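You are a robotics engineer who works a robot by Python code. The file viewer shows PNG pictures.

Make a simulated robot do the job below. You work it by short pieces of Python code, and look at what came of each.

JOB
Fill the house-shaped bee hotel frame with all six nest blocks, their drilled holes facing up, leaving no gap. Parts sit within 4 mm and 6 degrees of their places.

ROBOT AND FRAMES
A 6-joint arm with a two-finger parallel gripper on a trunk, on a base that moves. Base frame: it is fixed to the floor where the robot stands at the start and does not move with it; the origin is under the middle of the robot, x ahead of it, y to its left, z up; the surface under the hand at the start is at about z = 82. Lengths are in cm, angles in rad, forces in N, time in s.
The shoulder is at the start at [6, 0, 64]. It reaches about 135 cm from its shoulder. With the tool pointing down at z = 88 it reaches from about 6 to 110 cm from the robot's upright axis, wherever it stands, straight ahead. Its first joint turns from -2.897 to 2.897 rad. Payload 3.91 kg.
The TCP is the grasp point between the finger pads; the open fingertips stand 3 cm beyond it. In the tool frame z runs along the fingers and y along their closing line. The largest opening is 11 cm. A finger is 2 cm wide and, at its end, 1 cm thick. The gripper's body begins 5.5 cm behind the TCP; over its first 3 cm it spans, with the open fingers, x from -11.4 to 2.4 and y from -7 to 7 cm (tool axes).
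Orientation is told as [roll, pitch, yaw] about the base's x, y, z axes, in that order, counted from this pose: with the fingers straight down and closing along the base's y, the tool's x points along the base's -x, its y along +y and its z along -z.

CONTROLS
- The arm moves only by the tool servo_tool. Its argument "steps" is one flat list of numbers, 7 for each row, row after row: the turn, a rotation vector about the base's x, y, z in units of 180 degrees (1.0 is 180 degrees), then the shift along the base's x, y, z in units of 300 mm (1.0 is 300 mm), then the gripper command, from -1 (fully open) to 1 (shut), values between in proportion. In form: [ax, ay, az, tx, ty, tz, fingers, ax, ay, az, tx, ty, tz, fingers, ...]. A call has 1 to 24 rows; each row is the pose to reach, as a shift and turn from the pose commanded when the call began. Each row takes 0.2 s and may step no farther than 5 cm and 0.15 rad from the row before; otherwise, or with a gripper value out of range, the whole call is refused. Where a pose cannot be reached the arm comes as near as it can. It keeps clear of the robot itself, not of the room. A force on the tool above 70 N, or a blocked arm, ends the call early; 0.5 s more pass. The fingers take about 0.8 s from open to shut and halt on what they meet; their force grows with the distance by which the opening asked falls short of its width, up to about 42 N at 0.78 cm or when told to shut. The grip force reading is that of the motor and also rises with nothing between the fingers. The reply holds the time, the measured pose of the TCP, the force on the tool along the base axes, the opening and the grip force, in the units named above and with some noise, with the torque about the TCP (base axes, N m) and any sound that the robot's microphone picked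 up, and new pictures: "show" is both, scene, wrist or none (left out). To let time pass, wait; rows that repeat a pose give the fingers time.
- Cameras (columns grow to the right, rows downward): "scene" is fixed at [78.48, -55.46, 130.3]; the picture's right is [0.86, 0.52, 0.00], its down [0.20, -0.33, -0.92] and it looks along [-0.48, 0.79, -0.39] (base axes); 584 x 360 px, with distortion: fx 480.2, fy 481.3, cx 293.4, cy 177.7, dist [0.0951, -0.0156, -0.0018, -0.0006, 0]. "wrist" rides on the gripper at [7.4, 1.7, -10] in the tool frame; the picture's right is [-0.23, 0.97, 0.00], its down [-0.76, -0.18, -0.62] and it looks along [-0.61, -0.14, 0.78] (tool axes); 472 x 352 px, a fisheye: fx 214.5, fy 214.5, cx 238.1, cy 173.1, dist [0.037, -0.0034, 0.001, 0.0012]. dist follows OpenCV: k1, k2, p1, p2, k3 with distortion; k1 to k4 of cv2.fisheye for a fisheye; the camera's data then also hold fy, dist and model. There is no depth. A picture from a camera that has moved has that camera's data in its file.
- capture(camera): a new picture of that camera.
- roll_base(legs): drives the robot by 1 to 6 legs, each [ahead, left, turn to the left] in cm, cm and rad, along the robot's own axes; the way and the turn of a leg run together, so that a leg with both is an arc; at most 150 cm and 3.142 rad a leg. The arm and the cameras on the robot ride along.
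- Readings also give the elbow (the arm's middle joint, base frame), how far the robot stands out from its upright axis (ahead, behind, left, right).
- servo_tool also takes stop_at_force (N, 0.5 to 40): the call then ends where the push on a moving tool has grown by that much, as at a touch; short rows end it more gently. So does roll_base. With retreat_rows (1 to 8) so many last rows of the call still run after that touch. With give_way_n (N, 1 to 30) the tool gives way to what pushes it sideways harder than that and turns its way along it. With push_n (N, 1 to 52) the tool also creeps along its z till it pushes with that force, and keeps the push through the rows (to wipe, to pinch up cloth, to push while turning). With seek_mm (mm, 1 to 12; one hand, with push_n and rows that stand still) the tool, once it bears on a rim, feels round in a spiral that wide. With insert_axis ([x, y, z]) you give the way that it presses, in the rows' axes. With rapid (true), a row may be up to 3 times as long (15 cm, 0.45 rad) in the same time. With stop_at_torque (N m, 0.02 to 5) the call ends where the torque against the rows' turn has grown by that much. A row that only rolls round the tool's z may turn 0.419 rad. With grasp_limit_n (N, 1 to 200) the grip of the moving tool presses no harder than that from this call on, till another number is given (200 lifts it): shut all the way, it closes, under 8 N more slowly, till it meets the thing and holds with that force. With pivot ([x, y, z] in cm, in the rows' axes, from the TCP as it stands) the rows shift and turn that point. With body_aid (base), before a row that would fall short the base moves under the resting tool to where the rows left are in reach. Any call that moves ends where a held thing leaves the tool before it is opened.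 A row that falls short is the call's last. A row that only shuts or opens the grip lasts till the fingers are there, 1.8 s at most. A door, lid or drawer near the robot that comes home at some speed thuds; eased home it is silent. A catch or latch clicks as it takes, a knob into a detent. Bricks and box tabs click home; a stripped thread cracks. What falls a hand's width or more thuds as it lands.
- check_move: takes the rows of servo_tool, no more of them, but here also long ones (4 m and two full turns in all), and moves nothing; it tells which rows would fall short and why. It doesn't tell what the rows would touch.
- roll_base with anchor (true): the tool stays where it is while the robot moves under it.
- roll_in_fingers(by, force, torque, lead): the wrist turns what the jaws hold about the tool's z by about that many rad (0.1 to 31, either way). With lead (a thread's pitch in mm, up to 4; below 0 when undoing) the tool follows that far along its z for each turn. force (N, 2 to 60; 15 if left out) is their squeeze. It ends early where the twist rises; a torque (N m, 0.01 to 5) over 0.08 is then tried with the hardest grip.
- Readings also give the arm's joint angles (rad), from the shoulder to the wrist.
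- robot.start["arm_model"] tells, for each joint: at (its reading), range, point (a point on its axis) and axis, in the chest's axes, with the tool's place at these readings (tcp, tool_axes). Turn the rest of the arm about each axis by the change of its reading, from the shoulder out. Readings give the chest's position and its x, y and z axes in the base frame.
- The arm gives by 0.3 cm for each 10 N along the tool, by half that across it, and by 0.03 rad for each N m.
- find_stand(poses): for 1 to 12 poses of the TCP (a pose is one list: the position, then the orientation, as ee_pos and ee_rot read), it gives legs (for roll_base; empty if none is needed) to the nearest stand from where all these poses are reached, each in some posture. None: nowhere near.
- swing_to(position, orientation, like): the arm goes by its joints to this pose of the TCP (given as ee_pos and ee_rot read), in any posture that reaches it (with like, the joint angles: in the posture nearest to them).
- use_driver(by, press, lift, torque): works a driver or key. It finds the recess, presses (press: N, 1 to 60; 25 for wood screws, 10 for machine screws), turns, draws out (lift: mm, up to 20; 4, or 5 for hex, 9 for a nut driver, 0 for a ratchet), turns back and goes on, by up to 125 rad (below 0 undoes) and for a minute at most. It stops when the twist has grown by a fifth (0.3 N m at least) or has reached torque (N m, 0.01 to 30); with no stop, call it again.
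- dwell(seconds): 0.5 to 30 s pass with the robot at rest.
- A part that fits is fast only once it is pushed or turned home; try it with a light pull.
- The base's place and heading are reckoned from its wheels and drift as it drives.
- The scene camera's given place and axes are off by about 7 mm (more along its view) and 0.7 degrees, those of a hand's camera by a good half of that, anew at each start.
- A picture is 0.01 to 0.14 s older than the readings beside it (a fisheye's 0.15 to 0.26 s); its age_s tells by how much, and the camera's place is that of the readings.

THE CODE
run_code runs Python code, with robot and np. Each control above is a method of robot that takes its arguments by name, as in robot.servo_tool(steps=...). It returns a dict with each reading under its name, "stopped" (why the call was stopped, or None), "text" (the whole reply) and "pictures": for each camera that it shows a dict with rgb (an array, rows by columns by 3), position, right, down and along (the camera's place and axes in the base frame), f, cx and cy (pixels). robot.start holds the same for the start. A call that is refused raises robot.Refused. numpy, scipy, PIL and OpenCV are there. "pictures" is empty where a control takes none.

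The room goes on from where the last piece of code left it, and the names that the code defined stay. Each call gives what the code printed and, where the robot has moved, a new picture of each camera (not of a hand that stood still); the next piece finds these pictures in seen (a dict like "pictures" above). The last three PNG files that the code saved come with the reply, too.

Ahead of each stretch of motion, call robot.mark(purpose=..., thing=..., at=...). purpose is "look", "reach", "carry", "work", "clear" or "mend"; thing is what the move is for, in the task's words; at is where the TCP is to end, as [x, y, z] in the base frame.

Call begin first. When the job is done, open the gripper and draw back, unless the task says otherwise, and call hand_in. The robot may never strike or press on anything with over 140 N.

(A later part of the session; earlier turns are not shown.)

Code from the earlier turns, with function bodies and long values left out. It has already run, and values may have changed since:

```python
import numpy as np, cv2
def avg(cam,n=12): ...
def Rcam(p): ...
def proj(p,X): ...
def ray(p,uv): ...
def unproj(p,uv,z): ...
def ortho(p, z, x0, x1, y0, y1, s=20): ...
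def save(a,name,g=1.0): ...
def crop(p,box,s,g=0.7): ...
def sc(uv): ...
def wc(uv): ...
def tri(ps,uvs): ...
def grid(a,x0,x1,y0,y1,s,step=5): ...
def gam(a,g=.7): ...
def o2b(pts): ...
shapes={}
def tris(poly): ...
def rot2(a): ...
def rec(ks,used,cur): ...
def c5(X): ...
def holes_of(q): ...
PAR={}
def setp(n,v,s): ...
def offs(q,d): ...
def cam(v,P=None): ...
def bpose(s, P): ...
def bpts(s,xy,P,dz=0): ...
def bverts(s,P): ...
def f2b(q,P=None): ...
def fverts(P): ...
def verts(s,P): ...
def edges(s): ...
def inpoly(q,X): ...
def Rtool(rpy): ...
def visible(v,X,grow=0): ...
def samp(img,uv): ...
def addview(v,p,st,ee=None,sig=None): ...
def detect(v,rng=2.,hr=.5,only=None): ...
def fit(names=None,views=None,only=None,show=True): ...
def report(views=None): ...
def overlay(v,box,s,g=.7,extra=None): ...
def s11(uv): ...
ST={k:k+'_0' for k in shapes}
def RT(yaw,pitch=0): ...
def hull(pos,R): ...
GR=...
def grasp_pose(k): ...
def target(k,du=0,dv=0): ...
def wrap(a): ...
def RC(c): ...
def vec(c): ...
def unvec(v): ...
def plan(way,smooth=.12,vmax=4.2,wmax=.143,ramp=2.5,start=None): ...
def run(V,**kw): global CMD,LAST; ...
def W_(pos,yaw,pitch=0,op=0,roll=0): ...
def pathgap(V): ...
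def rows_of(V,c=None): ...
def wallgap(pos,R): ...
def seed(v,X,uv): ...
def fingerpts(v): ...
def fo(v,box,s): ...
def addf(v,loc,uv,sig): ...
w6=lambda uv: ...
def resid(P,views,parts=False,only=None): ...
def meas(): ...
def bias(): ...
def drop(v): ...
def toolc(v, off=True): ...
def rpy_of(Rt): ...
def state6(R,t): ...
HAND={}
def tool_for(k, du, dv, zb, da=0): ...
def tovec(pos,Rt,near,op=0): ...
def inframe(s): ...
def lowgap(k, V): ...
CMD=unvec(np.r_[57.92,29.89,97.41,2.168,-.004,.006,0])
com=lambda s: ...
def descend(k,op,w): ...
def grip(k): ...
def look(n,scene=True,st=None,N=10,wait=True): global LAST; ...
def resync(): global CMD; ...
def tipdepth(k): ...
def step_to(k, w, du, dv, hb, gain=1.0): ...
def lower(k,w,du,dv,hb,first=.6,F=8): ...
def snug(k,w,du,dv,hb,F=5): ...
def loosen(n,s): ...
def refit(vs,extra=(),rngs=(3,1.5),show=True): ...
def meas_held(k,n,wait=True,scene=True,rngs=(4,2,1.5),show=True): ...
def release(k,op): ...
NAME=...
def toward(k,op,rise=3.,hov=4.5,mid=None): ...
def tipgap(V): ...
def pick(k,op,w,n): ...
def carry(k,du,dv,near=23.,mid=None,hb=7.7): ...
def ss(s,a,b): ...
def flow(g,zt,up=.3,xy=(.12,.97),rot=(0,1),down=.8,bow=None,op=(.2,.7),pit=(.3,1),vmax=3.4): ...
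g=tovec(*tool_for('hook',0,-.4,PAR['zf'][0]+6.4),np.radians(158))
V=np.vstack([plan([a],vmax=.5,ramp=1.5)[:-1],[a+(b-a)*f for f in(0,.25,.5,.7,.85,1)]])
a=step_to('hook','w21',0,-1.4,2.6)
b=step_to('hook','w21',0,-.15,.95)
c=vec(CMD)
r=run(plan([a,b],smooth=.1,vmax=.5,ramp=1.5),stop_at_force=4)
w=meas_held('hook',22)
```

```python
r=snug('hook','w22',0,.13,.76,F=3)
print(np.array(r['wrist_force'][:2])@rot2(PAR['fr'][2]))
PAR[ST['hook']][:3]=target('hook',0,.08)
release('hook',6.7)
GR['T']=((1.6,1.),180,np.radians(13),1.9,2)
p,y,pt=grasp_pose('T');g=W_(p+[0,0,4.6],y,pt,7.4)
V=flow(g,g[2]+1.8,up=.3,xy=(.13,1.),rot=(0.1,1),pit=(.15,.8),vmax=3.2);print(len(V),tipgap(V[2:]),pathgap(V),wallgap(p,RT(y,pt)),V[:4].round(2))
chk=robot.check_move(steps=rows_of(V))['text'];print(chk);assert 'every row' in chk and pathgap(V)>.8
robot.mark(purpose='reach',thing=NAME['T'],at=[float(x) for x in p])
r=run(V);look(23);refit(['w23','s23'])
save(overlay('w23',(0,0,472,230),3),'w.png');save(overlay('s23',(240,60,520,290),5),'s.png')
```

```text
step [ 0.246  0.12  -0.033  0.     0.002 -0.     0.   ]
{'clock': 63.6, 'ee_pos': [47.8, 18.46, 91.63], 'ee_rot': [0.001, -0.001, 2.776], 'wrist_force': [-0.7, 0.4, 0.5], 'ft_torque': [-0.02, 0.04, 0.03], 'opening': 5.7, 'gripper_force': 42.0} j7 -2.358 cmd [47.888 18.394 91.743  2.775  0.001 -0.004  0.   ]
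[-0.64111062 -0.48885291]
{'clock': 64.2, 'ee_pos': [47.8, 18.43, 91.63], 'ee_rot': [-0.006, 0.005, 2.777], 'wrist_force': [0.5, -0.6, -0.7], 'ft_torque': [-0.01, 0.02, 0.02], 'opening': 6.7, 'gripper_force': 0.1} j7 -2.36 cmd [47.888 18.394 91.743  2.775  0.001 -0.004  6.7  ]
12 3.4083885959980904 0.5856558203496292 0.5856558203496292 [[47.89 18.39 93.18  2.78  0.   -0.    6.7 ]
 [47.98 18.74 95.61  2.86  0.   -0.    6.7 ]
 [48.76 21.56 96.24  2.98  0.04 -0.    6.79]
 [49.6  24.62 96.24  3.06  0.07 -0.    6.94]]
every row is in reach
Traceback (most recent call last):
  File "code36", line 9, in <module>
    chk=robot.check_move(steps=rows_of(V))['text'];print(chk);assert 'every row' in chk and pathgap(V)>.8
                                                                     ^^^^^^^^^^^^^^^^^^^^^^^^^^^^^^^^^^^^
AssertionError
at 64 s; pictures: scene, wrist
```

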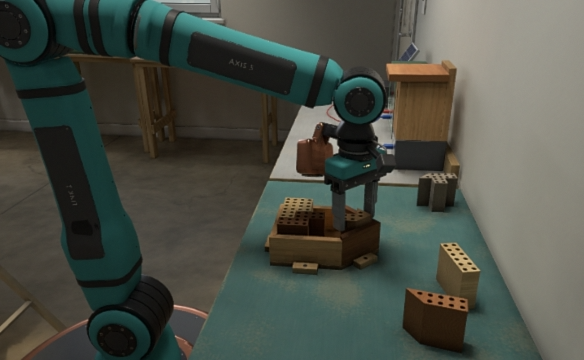

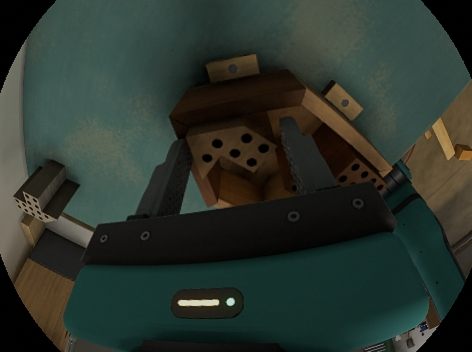

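```python
look(23);refit(['w23','s23'])
save(overlay('w23',(100,0,400,230),4),'w.png')
GR['T']=((1.62,1.),180,np.radians(17),1.9,2)
p,y,pt=grasp_pose('T');print(wallgap(p,RT(y,pt)),hull(p,RT(y,pt))[:,2].min())
```

```text
fr [32.6706 19.1116 -1.1712] view [array([ 0.   , -0.   , -0.   ,  0.041, -0.042, -0.07 ])]
w23 HS_in:2/0.03 Hhook_in:12/0.05 HT_0:26/0.06 EP_in:1/0.05 ES_in:35/0.04 Ehook_in:85/0.09 ET_0:121/0.07 Efr:102/0.11
s23 Hbar_0:24/0.05 HP_in:40/0.05 HS_in:32/0.09 Htrap_0:18/0.04 Hhook_in:8/0.12 HT_0:26/0.12 Ebar_0:63/0.10 EP_in:26/0.29 ES_in:61/0.19 Etrap_0:78/0.10 Ehook_in:18/0.11 ET_0:74/0.15 Efr:123/0.14
P_in top [-0.014 -0.034] bottom [-0.014 -0.034] turn deg 0.2 bottom z over floor 0.0
S_in top [-0.024 -0.078] bottom [-0.024 -0.078] turn deg 1.02 bottom z over floor 0.0
hook_in top [-0.026  0.065] bottom [-0.026  0.065] turn deg -0.29 bottom z over floor 0.0
1.5076081836643027 91.52356109929617
at 65 s; pictures: scene, wrist, w.png
```

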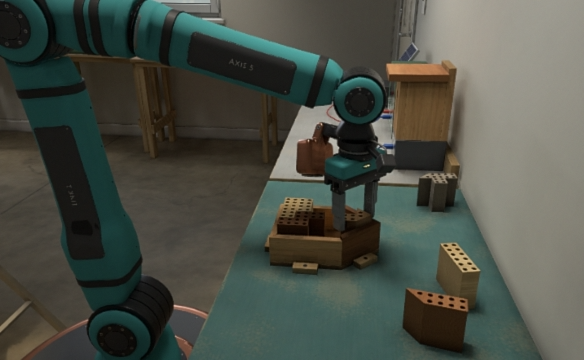

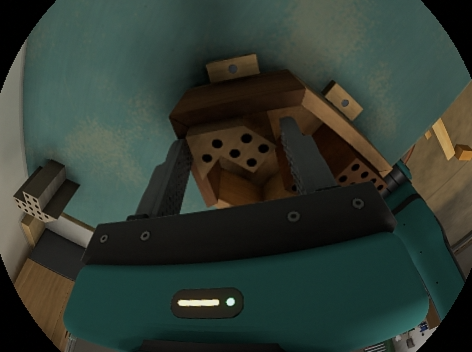

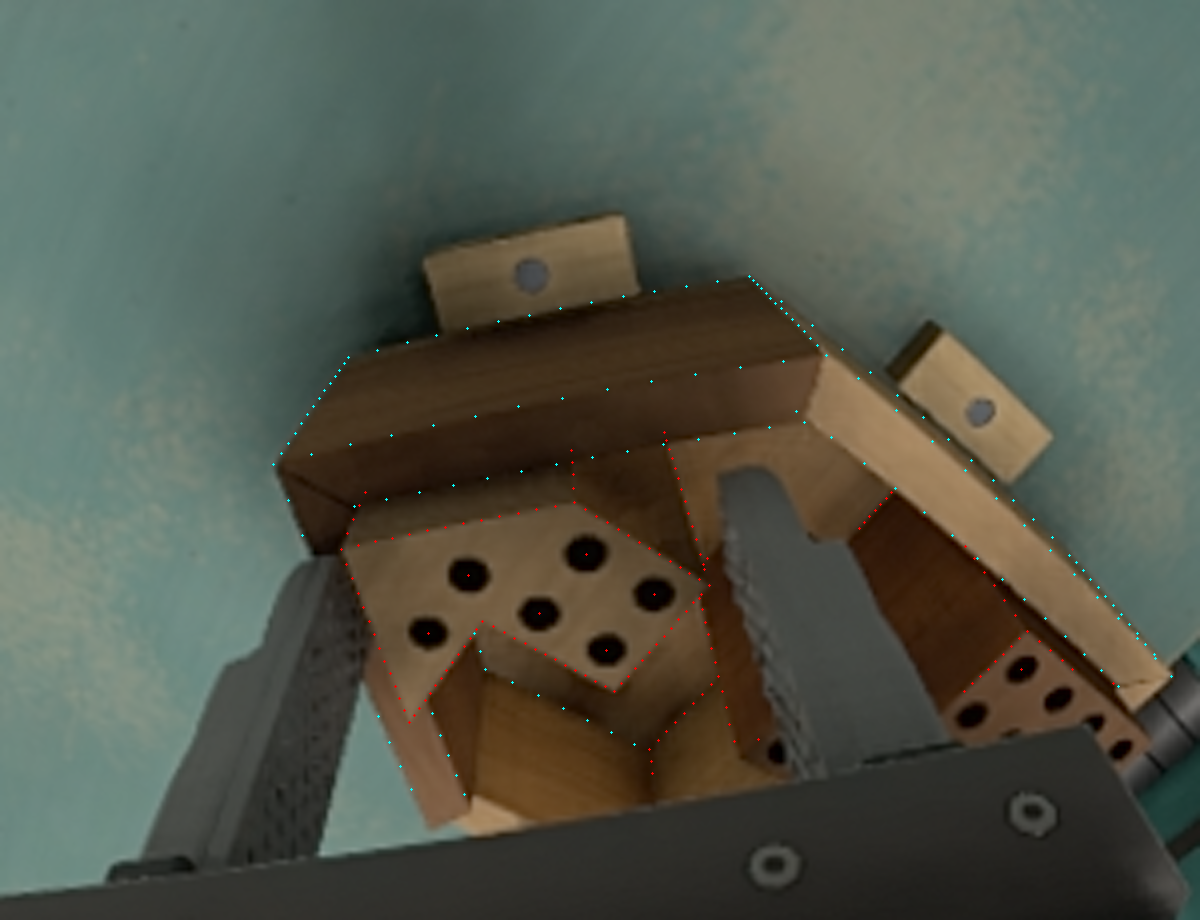

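```python
GR['T']=((1.61,1.),180,np.radians(16),1.9,2)
p,y,pt=grasp_pose('T');g=W_(p+[0,0,4.6],y,pt,7.4)
V=flow(g,g[2]+1.8,up=.3,xy=(.13,1.),rot=(0.1,1),pit=(.15,.8),vmax=3.2);print(len(V),tipgap(V[2:]),pathgap(V))
chk=robot.check_move(steps=rows_of(V))['text'];print(chk);assert 'every row' in chk and pathgap(V)>.8
robot.mark(purpose='reach',thing=NAME['T'],at=[float(x) for x in p])
r=run(V);look(24);refit(['w24','s24'])
save(overlay('w24',(0,0,472,230),3),'w.png');save(overlay('s24',(240,60,520,290),5),'s.png')
```

```text
12 3.3563312273461747 1.2883228404627118
every row is in reach
{'clock': 67.7, 'ee_pos': [55.4, 46.04, 94.01], 'ee_rot': [0.0, 0.284, -2.648], 'wrist_force': [-0.3, -0.3, -0.1], 'ft_torque': [0.0, 0.01, 0.01], 'opening': 7.39, 'gripper_force': 0.0} j7 -2.829 cmd [55.36  45.846 94.403  3.639  0.279  0.     7.4  ]
fr [32.6489 19.0967 -1.1691] view [array([ 0.   , -0.   , -0.001, -0.015,  0.033,  0.021])]
w24 HT_0:26/0.08 Ebar_0:31/0.15 ET_0:113/0.10
s24 Hbar_0:24/0.05 HP_in:40/0.05 HS_in:32/0.08 Htrap_0:18/0.04 Hhook_in:12/0.04 HT_0:10/0.06 Ebar_0:67/0.09 EP_in:30/0.20 ES_in:62/0.26 Etrap_0:78/0.10 Ehook_in:35/0.09 ET_0:61/0.13 Efr:146/0.10
P_in top [-0.039 -0.033] bottom [-0.039 -0.033] turn deg 0.16 bottom z over floor 0.0
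S_in top [-0.006 -0.068] bottom [-0.006 -0.068] turn deg 0.93 bottom z over floor 0.0
hook_in top [0.005 0.087] bottom [0.005 0.087] turn deg -0.58 bottom z over floor 0.0
at 68 s; pictures: scene, wrist, w.png, s.png
```

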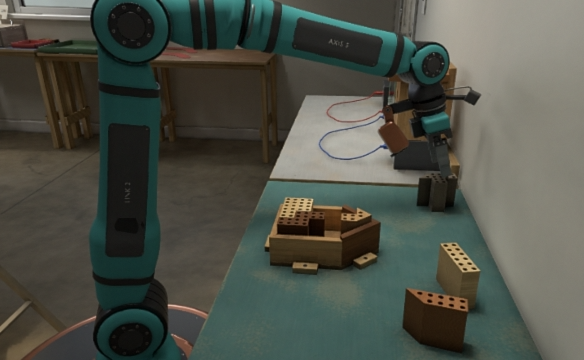

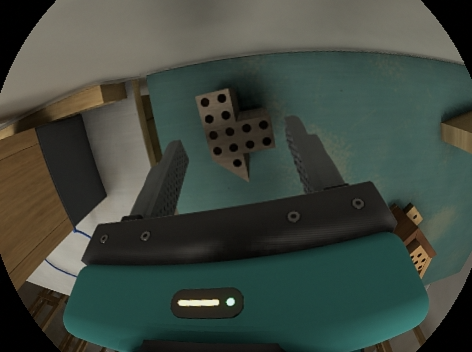

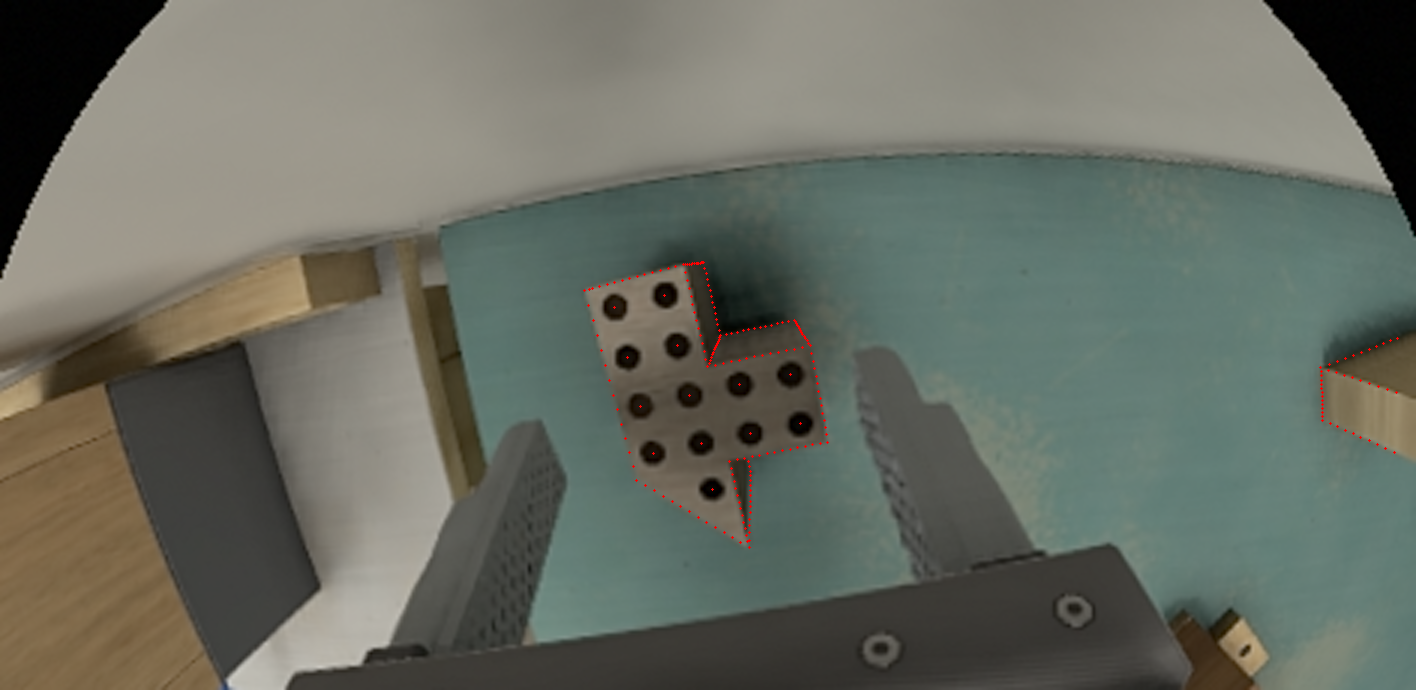

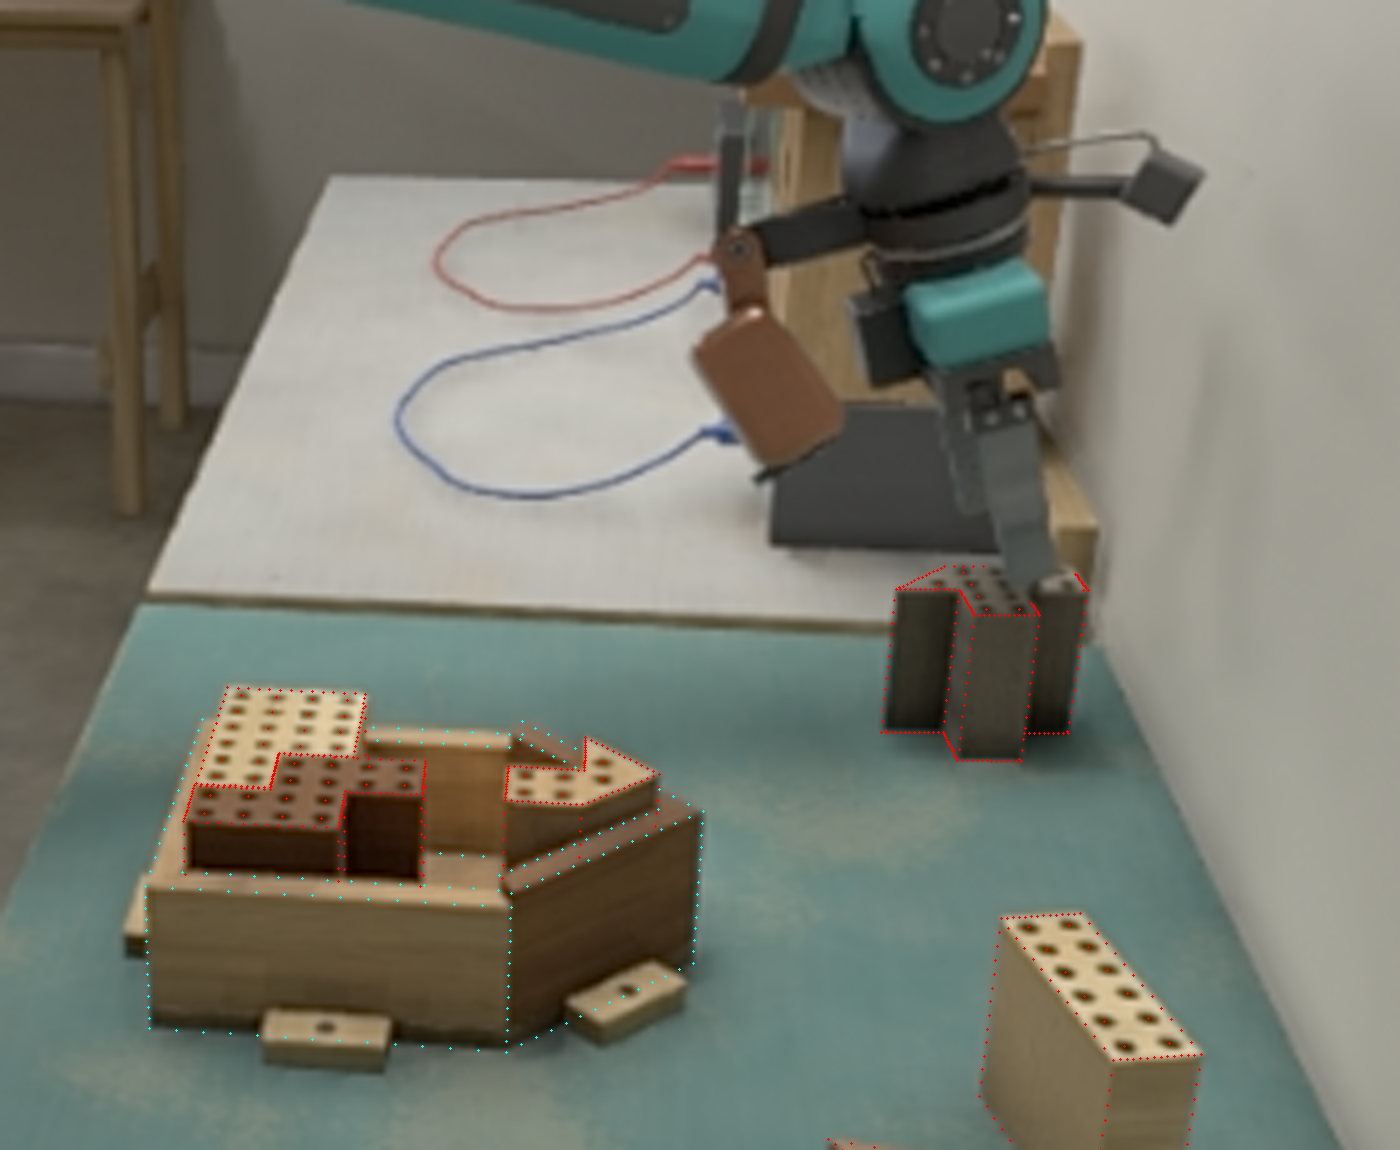

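```python
w=pick('T',7.4,'w24',25)
R,t=HAND['T'];print('tip in block cells',((np.array([0,0,3.])-t)@R)/[PAR['c'][0],PAR['c'][0],1])
save(overlay(w,(100,20,400,230),4),'w.png')
```

```text
step [-0.019 -0.297 -4.25   0.005 -0.002  0.     0.   ]
{'clock': 69.9, 'ee_pos': [55.29, 45.77, 89.89], 'ee_rot': [0.0, 0.282, -2.641], 'wrist_force': [-0.1, -0.4, -0.1], 'ft_torque': [-0.01, 0.01, -0.02], 'opening': 7.39, 'gripper_force': 0.0} j7 -2.831 cmd [55.341 45.549 90.153  3.643  0.277  0.     7.4  ]
{'clock': 71.0, 'ee_pos': [55.13, 45.62, 90.04], 'ee_rot': [0.003, 0.279, -2.64], 'wrist_force': [0.6, -0.5, 1.6], 'ft_torque': [0.04, -0.04, -0.01], 'opening': 5.46, 'gripper_force': 42.1} j7 -2.831 cmd [55.341 45.549 90.153  3.643  0.277  0.     0.   ]
T_h25 [53.476  41.6279  0.4934 88.8219  0.0037  0.0036] tips [1.4  1.95] force [-0.1, -0.15, 0.16]
{'clock': 72.2, 'ee_pos': [55.36, 45.57, 91.17], 'ee_rot': [0.001, 0.277, -2.638], 'wrist_force': [0.0, 0.0, 0.2], 'ft_torque': [-0.04, -0.02, 0.02], 'opening': 5.46, 'gripper_force': 42.2} j7 -2.834 cmd [55.341 45.549 91.353  3.643  0.277  0.     0.   ]
in-hand change [-0.006 -0.006  0.009] [-0.0018  0.0012 -0.    ]
T_h26 [53.5668 41.554   0.4932 90.0053  0.0007  0.0032] tips [1.39 1.94] force [-0.17, 0.0, -0.89]
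tip in block cells [ 1.54179575  0.99794903 -1.66574939]
at 73 s; pictures: scene, wrist, w.png
```

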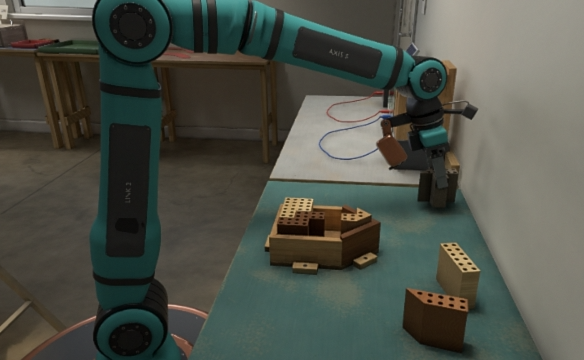

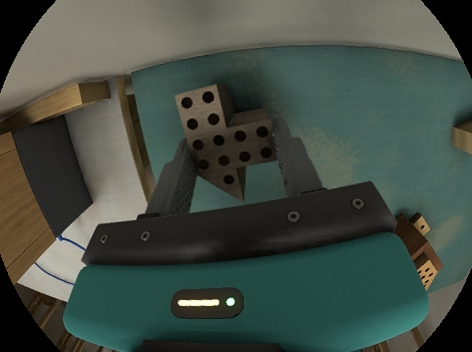

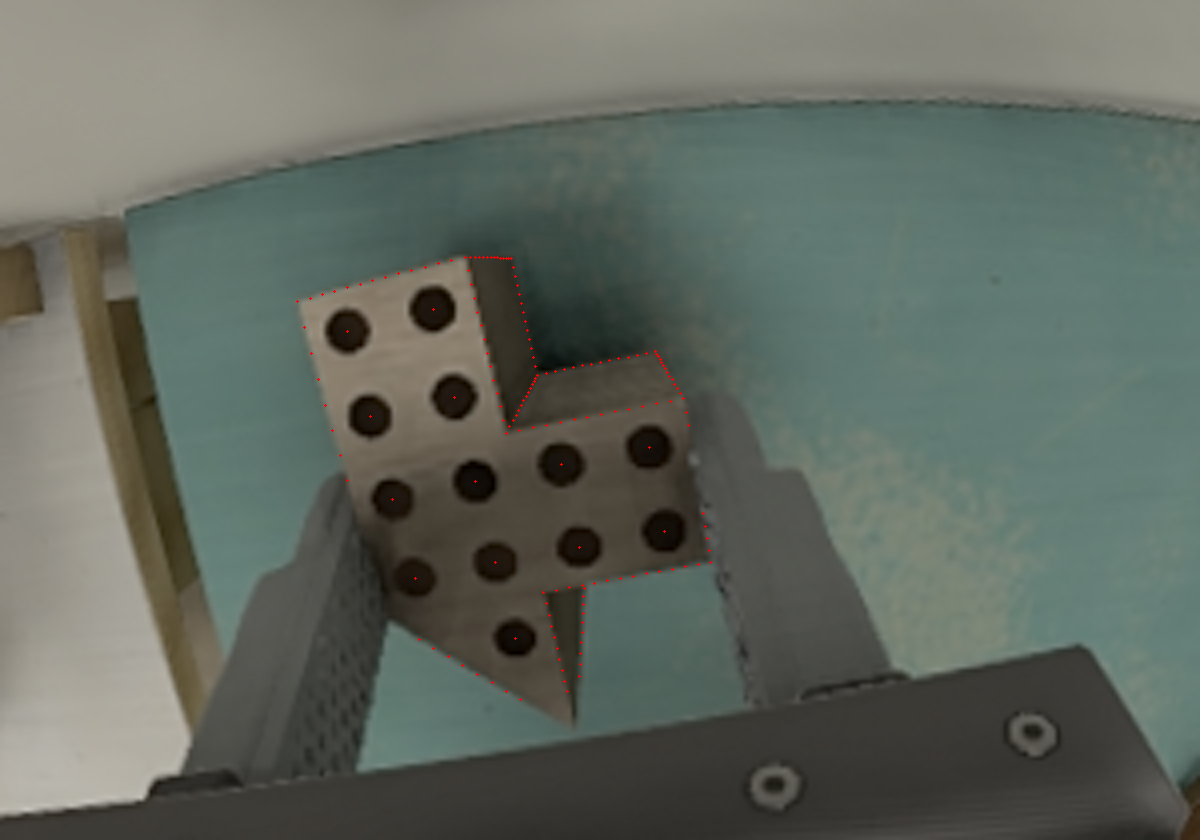

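```python
g=tovec(*tool_for('T',0,.1,PAR['zf'][0]+7.6),np.radians(23))
V=flow(g,g[2]+1.3,xy=(.06,.95),up=.35);print(len(V),pathgap(V),lowgap('T',V));assert pathgap(V)>.9 and lowgap('T',V)>.45
chk=robot.check_move(steps=rows_of(V[:24]))['text'];print(chk);assert 'every row' in chk
r=run(V);assert not r['stopped']
w=meas_held('T',27);inframe(ST['T'])
def gaps(s):
    # least clearance of the held block's bottom outline to each neighbour and to the frame, and where it is
    k=s.split('_')[0];W=bverts(s,PAR);n=len(W)//2;B=W[n:,:2];dn=lambda Q:np.vstack([Q[i]+(Q[(i+1)%len(Q)]-Q[i])*np.linspace(0,1,30)[:,None] for i in range(len(Q))])
    X=dn(B);out={}
    for j,t in list(ST.items())+[('frame','fr')]:
        if t!='fr' and '_in' not in t: continue
        Q=(fverts(PAR)[:5,:2] if t=='fr' else bverts(t,PAR)[:len(shapes[j]),:2]).astype(np.float32)
        d=np.array([cv2.pointPolygonTest(Q,(float(x),float(y)),True) for x,y in X])*(1 if t=='fr' else -1);i=d.argmin()
        out[j]=(round(float(d[i]),3),((X[i]-PAR['fr'][:2])@rot2(PAR['fr'][2])/PAR['c'][0]).round(1).tolist())
    print(out)
gaps(ST['T'])
save(overlay(w,(100,0,400,230),4),'w.png');save(overlay('s27',(240,130,420,290),7),'s.png')
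```

```text
24 1.5888045842215632 0.5898757729606672
every row is in reach
{'clock': 78.4, 'ee_pos': [45.77, 15.38, 98.58], 'ee_rot': [0.006, 0.285, 0.409], 'wrist_force': [-0.6, 1.1, -1.1], 'ft_torque': [0.0, -0.03, -0.02], 'opening': 5.46, 'gripper_force': 41.0} j7 -0.033 cmd [45.734 15.505 98.572  0.411  0.281  0.005  0.   ]
fr [32.6832 19.0767 -1.1704] view [array([-0.   ,  0.   , -0.   ,  0.022,  0.072,  0.064])]
w27 HP_in:40/0.04 HS_in:32/0.10 Hhook_in:2/0.06 HT_h27:26/0.04 EP_in:75/0.11 ES_in:75/0.14 Ehook_in:11/0.05 ET_h27:93/0.09 Efr:56/0.07
s27 Hbar_0:24/0.05 HP_in:32/0.06 HS_in:24/0.07 Htrap_0:18/0.04 Hhook_in:4/0.09 HT_h27:8/0.08 Ebar_0:66/0.09 EP_in:20/0.26 ES_in:45/0.19 Etrap_0:78/0.10 Ehook_in:24/0.18 ET_h27:54/0.16 Efr:103/0.14
P_in top [-0.059 -0.043] bottom [-0.059 -0.043] turn deg 0.23 bottom z over floor 0.0
S_in top [-0.046 -0.083] bottom [-0.046 -0.083] turn deg 0.83 bottom z over floor 0.0
hook_in top [-0.014  0.065] bottom [-0.014  0.065] turn deg -0.3 bottom z over floor 0.0
in-hand change [ 0.009  0.013 -0.029] [-0.0044 -0.0027 -0.0035]
T_h27 [47.8494 19.4    -2.7388 97.4827  0.0042  0.0043] tips [1.39 1.95] force [0.11, 0.31, -0.85]
T_h27 top [0.01  0.063] bottom [-0.029  0.047] turn deg 0.14 bottom z over floor 7.72
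{'P': (2.936, [3.0, 2.0]), 'S': (0.123, [3.0, 2.0]), 'hook': (0.047, [3.0, 5.0]), 'frame': (0.088, [4.0, 4.0])}
at 79 s; pictures: scene, wrist, w.png, s.png
```

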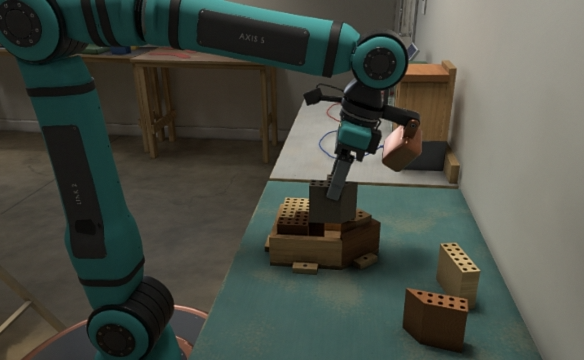

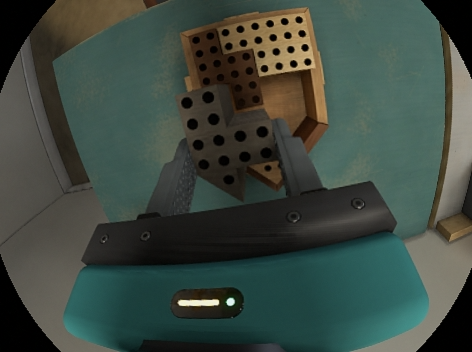

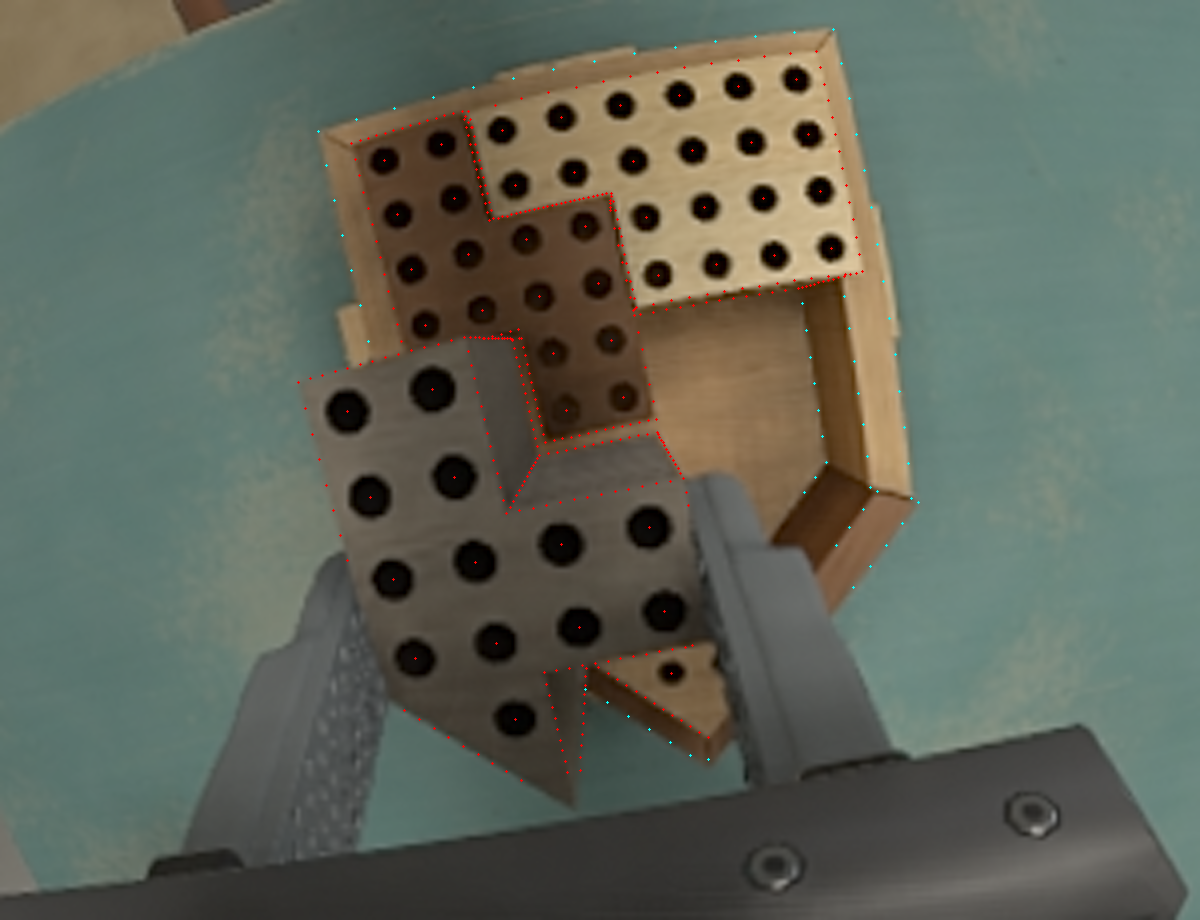

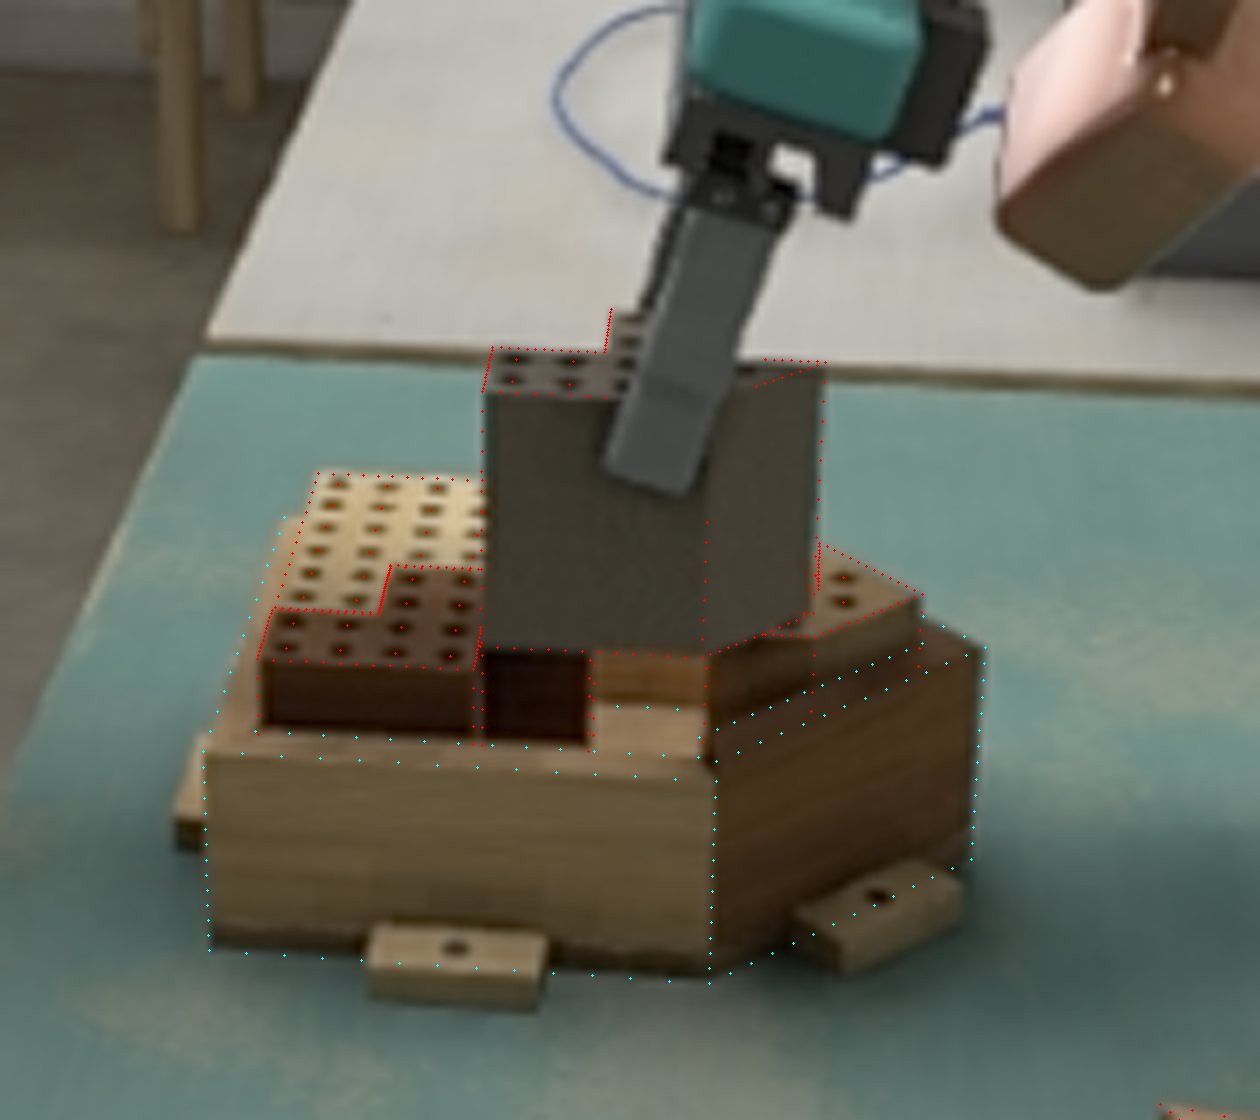

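```python
def ease(k,w,du,dv,hb,first=.35,F=4,rg=.5):
    g=step_to(k,w,du,dv,hb);c=vec(CMD);g[4:6]=c[4:6]+rg*(g[4:6]-c[4:6]);m=g.copy();m[2]=c[2]-first
    r=run(np.vstack([[m],plan([g],vmax=.5,ramp=1.5,start=m)]),stop_at_force=F)
    if r['stopped']: resync()
    return r
ease('T','w27',.1,.01,5.9)
w=meas_held('T',28);inframe(ST['T']);gaps(ST['T'])
save(overlay(w,(100,0,400,230),4),'w.png')
```

```text
step [-0.018 -0.101 -1.82  -0.004 -0.002 -0.006  0.   ]
{'clock': 80.4, 'ee_pos': [45.69, 15.31, 96.52], 'ee_rot': [0.005, 0.287, 0.401], 'wrist_force': [0.4, 0.2, -1.1], 'ft_torque': [-0.01, -0.01, -0.01], 'opening': 5.46, 'gripper_force': 41.7} j7 -0.028 cmd [45.715 15.404 96.752  0.407  0.28   0.002  0.   ]
fr [32.6745 19.081  -1.1705] view [array([-0.001, -0.   , -0.001, -0.022,  0.102,  0.02 ])]
w28 HP_in:40/0.04 HS_in:32/0.06 Hhook_in:2/0.02 HT_h28:26/0.04 EP_in:79/0.09 ES_in:75/0.15 Ehook_in:11/0.09 ET_h28:100/0.12 Efr:60/0.10
s28 Hbar_0:24/0.05 HP_in:32/0.05 HS_in:22/0.08 Htrap_0:18/0.04 Hhook_in:4/0.11 HT_h28:8/0.02 Ebar_0:65/0.10 EP_in:20/0.26 ES_in:33/0.21 Etrap_0:79/0.09 Ehook_in:20/0.16 ET_h28:52/0.16 Efr:96/0.16
P_in top [-0.055 -0.036] bottom [-0.055 -0.036] turn deg 0.22 bottom z over floor 0.0
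S_in top [-0.042 -0.076] bottom [-0.042 -0.076] turn deg 0.72 bottom z over floor 0.0
hook_in top [-0.013  0.069] bottom [-0.013  0.069] turn deg -0.3 bottom z over floor 0.0
in-hand change [ 0.004  0.001 -0.011] [-0.0006 -0.0004 -0.0002]
T_h28 [47.8563 19.3321 -2.7478 95.4527  0.0042  0.0046] tips [1.4  1.96] force [-0.07, 0.19, -0.76]
T_h28 top [0.041 0.025] bottom [0.001 0.007] turn deg -0.37 bottom z over floor 5.69
{'P': (2.912, [3.0, 2.0]), 'S': (0.106, [3.9, 2.0]), 'hook': (0.112, [3.0, 4.1]), 'frame': (0.078, [3.0, 5.0])}
at 81 s; pictures: scene, wrist, w.png
```

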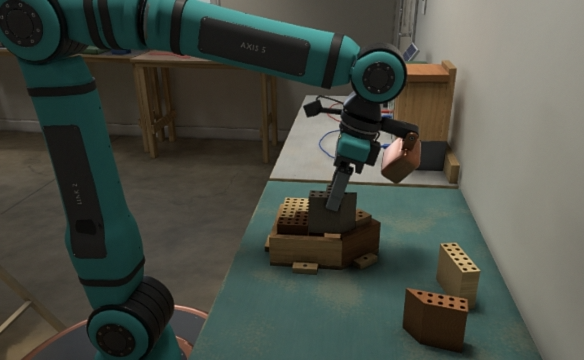

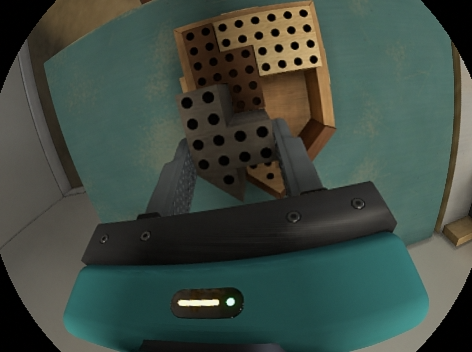

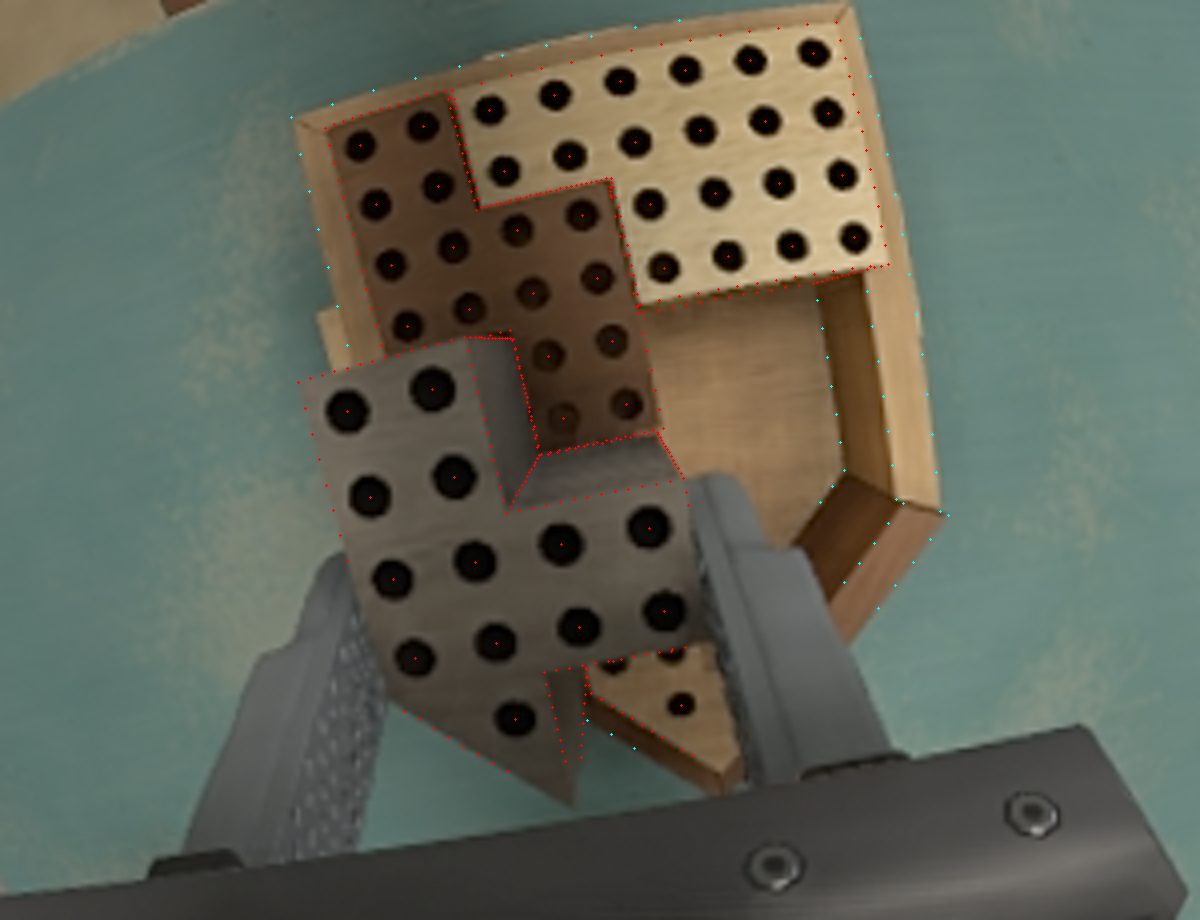

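```python
g=step_to('T','w28',-.01,0,.4);c=vec(CMD);g[4:6]=c[4:6]+.3*(g[4:6]-c[4:6]);g[3]=c[3]+.003
r=run(plan([g],vmax=.5,ramp=1.5),stop_at_force=6)
if r['stopped']: resync()
w=meas_held('T',29);inframe(ST['T']);gaps(ST['T'])
save(overlay(w,(100,0,400,230),4),'w.png');save(overlay('s29',(240,130,420,290),7),'s.png')
```

```text
step [-0.051  0.048 -5.291  0.005 -0.003 -0.006  0.   ]
{'clock': 83.9, 'ee_pos': [45.51, 15.49, 91.33], 'ee_rot': [-0.005, 0.284, 0.407], 'wrist_force': [0.3, -0.5, -0.7], 'ft_torque': [-0.02, -0.01, 0.01], 'opening': 5.46, 'gripper_force': 42.0} j7 -0.024 cmd [45.664 15.452 91.461  0.41   0.279  0.     0.   ]
fr [32.682  19.0856 -1.1704] view [array([-0.   , -0.001, -0.001, -0.111,  0.094,  0.064])]
w29 HP_in:28/0.03 HS_in:32/0.09 Hhook_in:4/0.10 HT_h29:26/0.03 EP_in:78/0.09 ES_in:78/0.22 Ehook_in:21/0.22 ET_h29:81/0.11 Efr:52/0.12
s29 Hbar_0:24/0.05 HP_in:40/0.07 HS_in:28/0.10 Htrap_0:18/0.04 Hhook_in:6/0.20 HT_h29:8/0.07 Ebar_0:62/0.09 EP_in:27/0.22 ES_in:35/0.17 Etrap_0:78/0.10 Ehook_in:17/0.15 ET_h29:24/0.13 Efr:104/0.14
P_in top [-0.063 -0.049] bottom [-0.063 -0.049] turn deg 0.26 bottom z over floor 0.0
S_in top [-0.039 -0.079] bottom [-0.039 -0.079] turn deg 0.7 bottom z over floor 0.0
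hook_in top [-0.018 -0.001] bottom [-0.018 -0.001] turn deg -0.63 bottom z over floor 0.0
in-hand change [ 0.003  0.001 -0.012] [ 0.0046 -0.0066  0.0013]
T_h29 [47.6207 19.5014 -2.7376 90.1884 -0.0061 -0.007 ] tips [1.39 1.96] force [0.43, -0.67, -0.46]
T_h29 top [-0.158 -0.107] bottom [-0.099 -0.079] turn deg 0.2 bottom z over floor 0.44
{'P': (2.835, [3.0, 2.0]), 'S': (0.045, [3.0, 2.0]), 'hook': (-0.026, [3.0, 4.9]), 'frame': (0.189, [4.0, 2.0])}
at 84 s; pictures: scene, wrist, w.png, s.png
```

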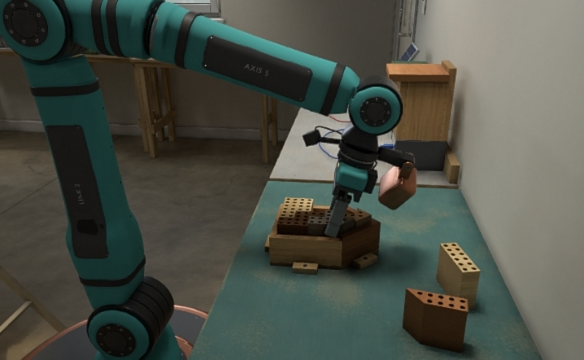

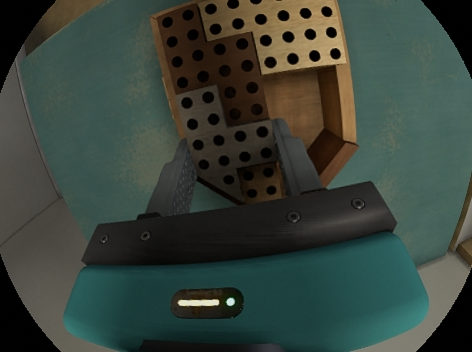

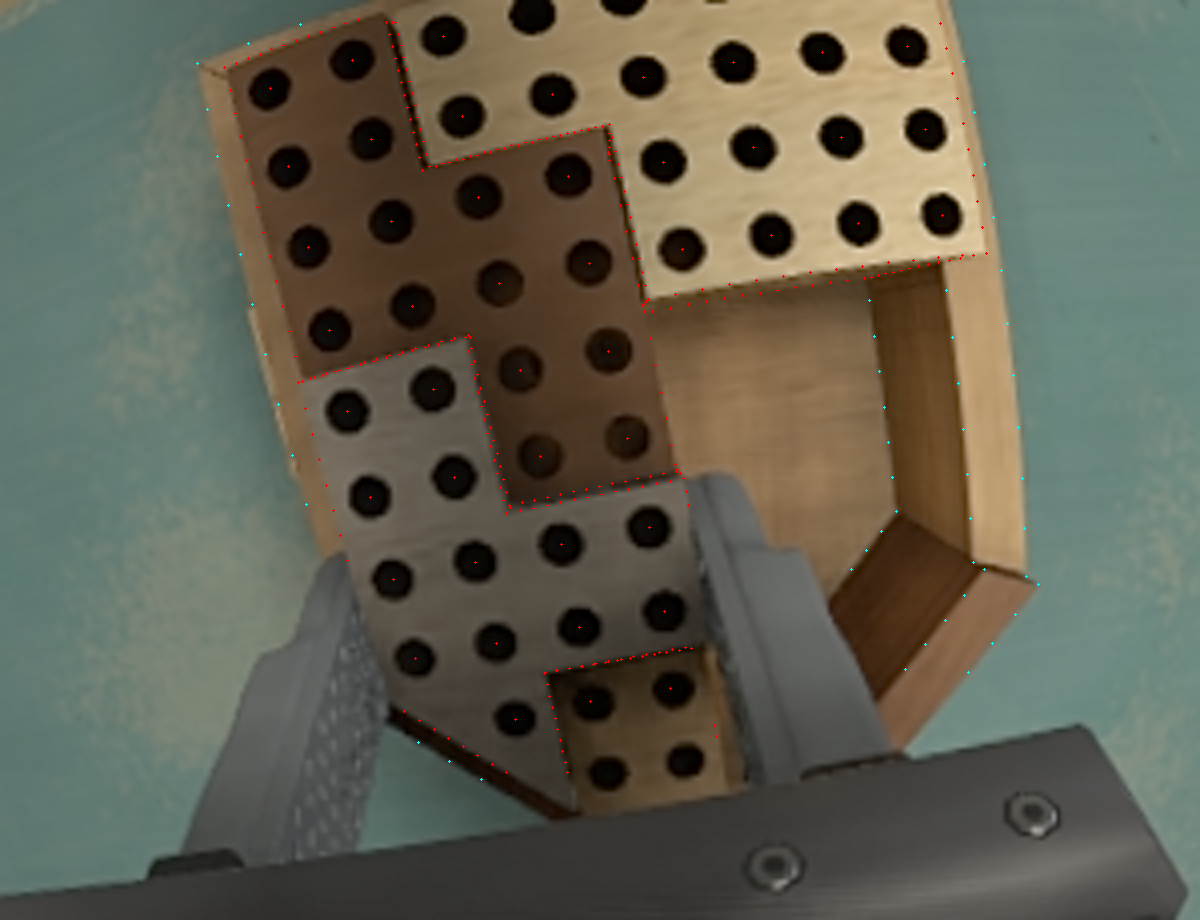

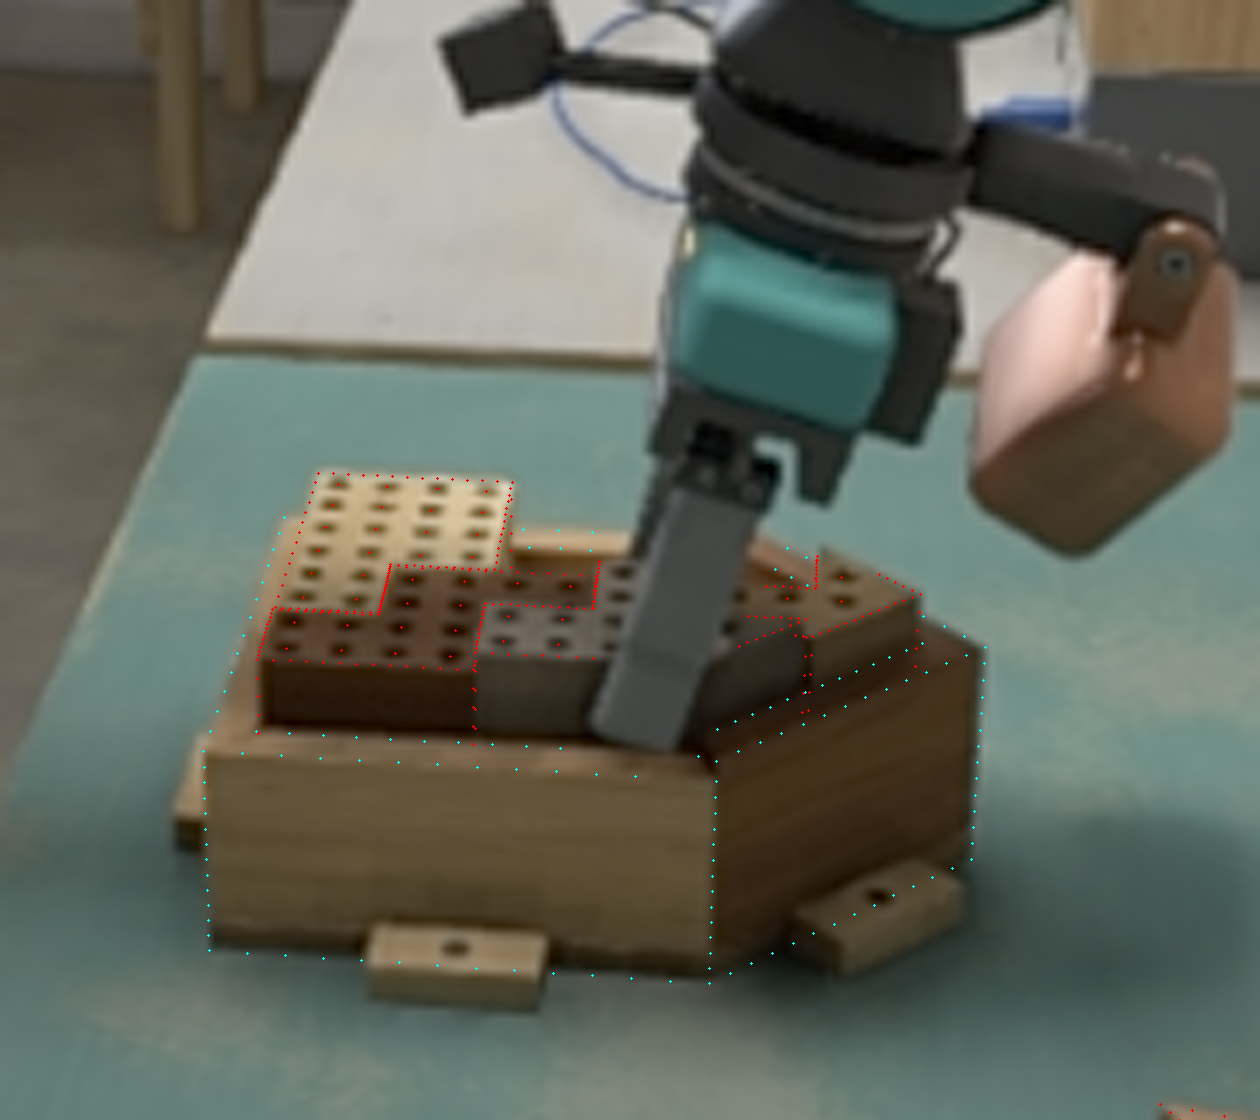

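```python
r=snug('T','w29',.1,.07,.24,F=3.5)
print(np.array(r['wrist_force'][:2])@rot2(PAR['fr'][2]))
PAR[ST['T']][:3]=target('T',0.05,.03)
release('T',6.4)
look(30);refit(['w30','s30'])
save(overlay('w30',(100,0,400,230),4),'w.png')
```

```text
step [ 0.273 -0.179 -0.203 -0.001  0.004  0.009  0.   ]
{'clock': 85.3, 'ee_pos': [45.85, 15.24, 91.14], 'ee_rot': [0.006, 0.287, 0.403], 'wrist_force': [-1.9, 0.7, 1.0], 'ft_torque': [0.04, 0.04, 0.04], 'opening': 5.46, 'gripper_force': 41.9} j7 -0.033 cmd [45.937 15.273 91.258  0.408  0.283  0.009  0.   ]
[-1.38526497 -1.47683478]
{'clock': 86.0, 'ee_pos': [45.88, 15.21, 91.11], 'ee_rot': [0.006, 0.287, 0.403], 'wrist_force': [0.0, 0.0, 0.5], 'ft_torque': [0.0, -0.02, -0.02], 'opening': 6.46, 'gripper_force': 0.0} j7 -0.033 cmd [45.937 15.273 91.258  0.408  0.283  0.009  6.4  ]
fr [32.783  19.0742 -1.173 ] view [array([ 0.001, -0.001, -0.001,  0.006,  0.027,  0.03 ])]
w30 HP_in:24/0.03 HS_in:30/0.09 Hhook_in:4/0.06 HT_in:26/0.05 EP_in:76/0.11 ES_in:87/0.14 Ehook_in:22/0.09 ET_in:92/0.12 Efr:47/0.13
s30 Hbar_0:24/0.05 HP_in:40/0.06 HS_in:32/0.09 Htrap_0:18/0.04 Hhook_in:6/0.06 HT_in:8/0.06 Ebar_0:63/0.10 EP_in:27/0.17 ES_in:46/0.25 Etrap_0:78/0.10 Ehook_in:12/0.11 ET_in:22/0.22 Efr:103/0.12
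P_in top [-0.062 -0.046] bottom [-0.062 -0.046] turn deg 0.25 bottom z over floor 0.0
S_in top [-0.042 -0.083] bottom [-0.042 -0.083] turn deg 0.69 bottom z over floor 0.0
hook_in top [-0.054  0.054] bottom [-0.054  0.054] turn deg -0.18 bottom z over floor 0.0
T_in top [0.061 0.018] bottom [0.061 0.018] turn deg 0.14 bottom z over floor 0.0
at 87 s; pictures: scene, wrist, w.png
```

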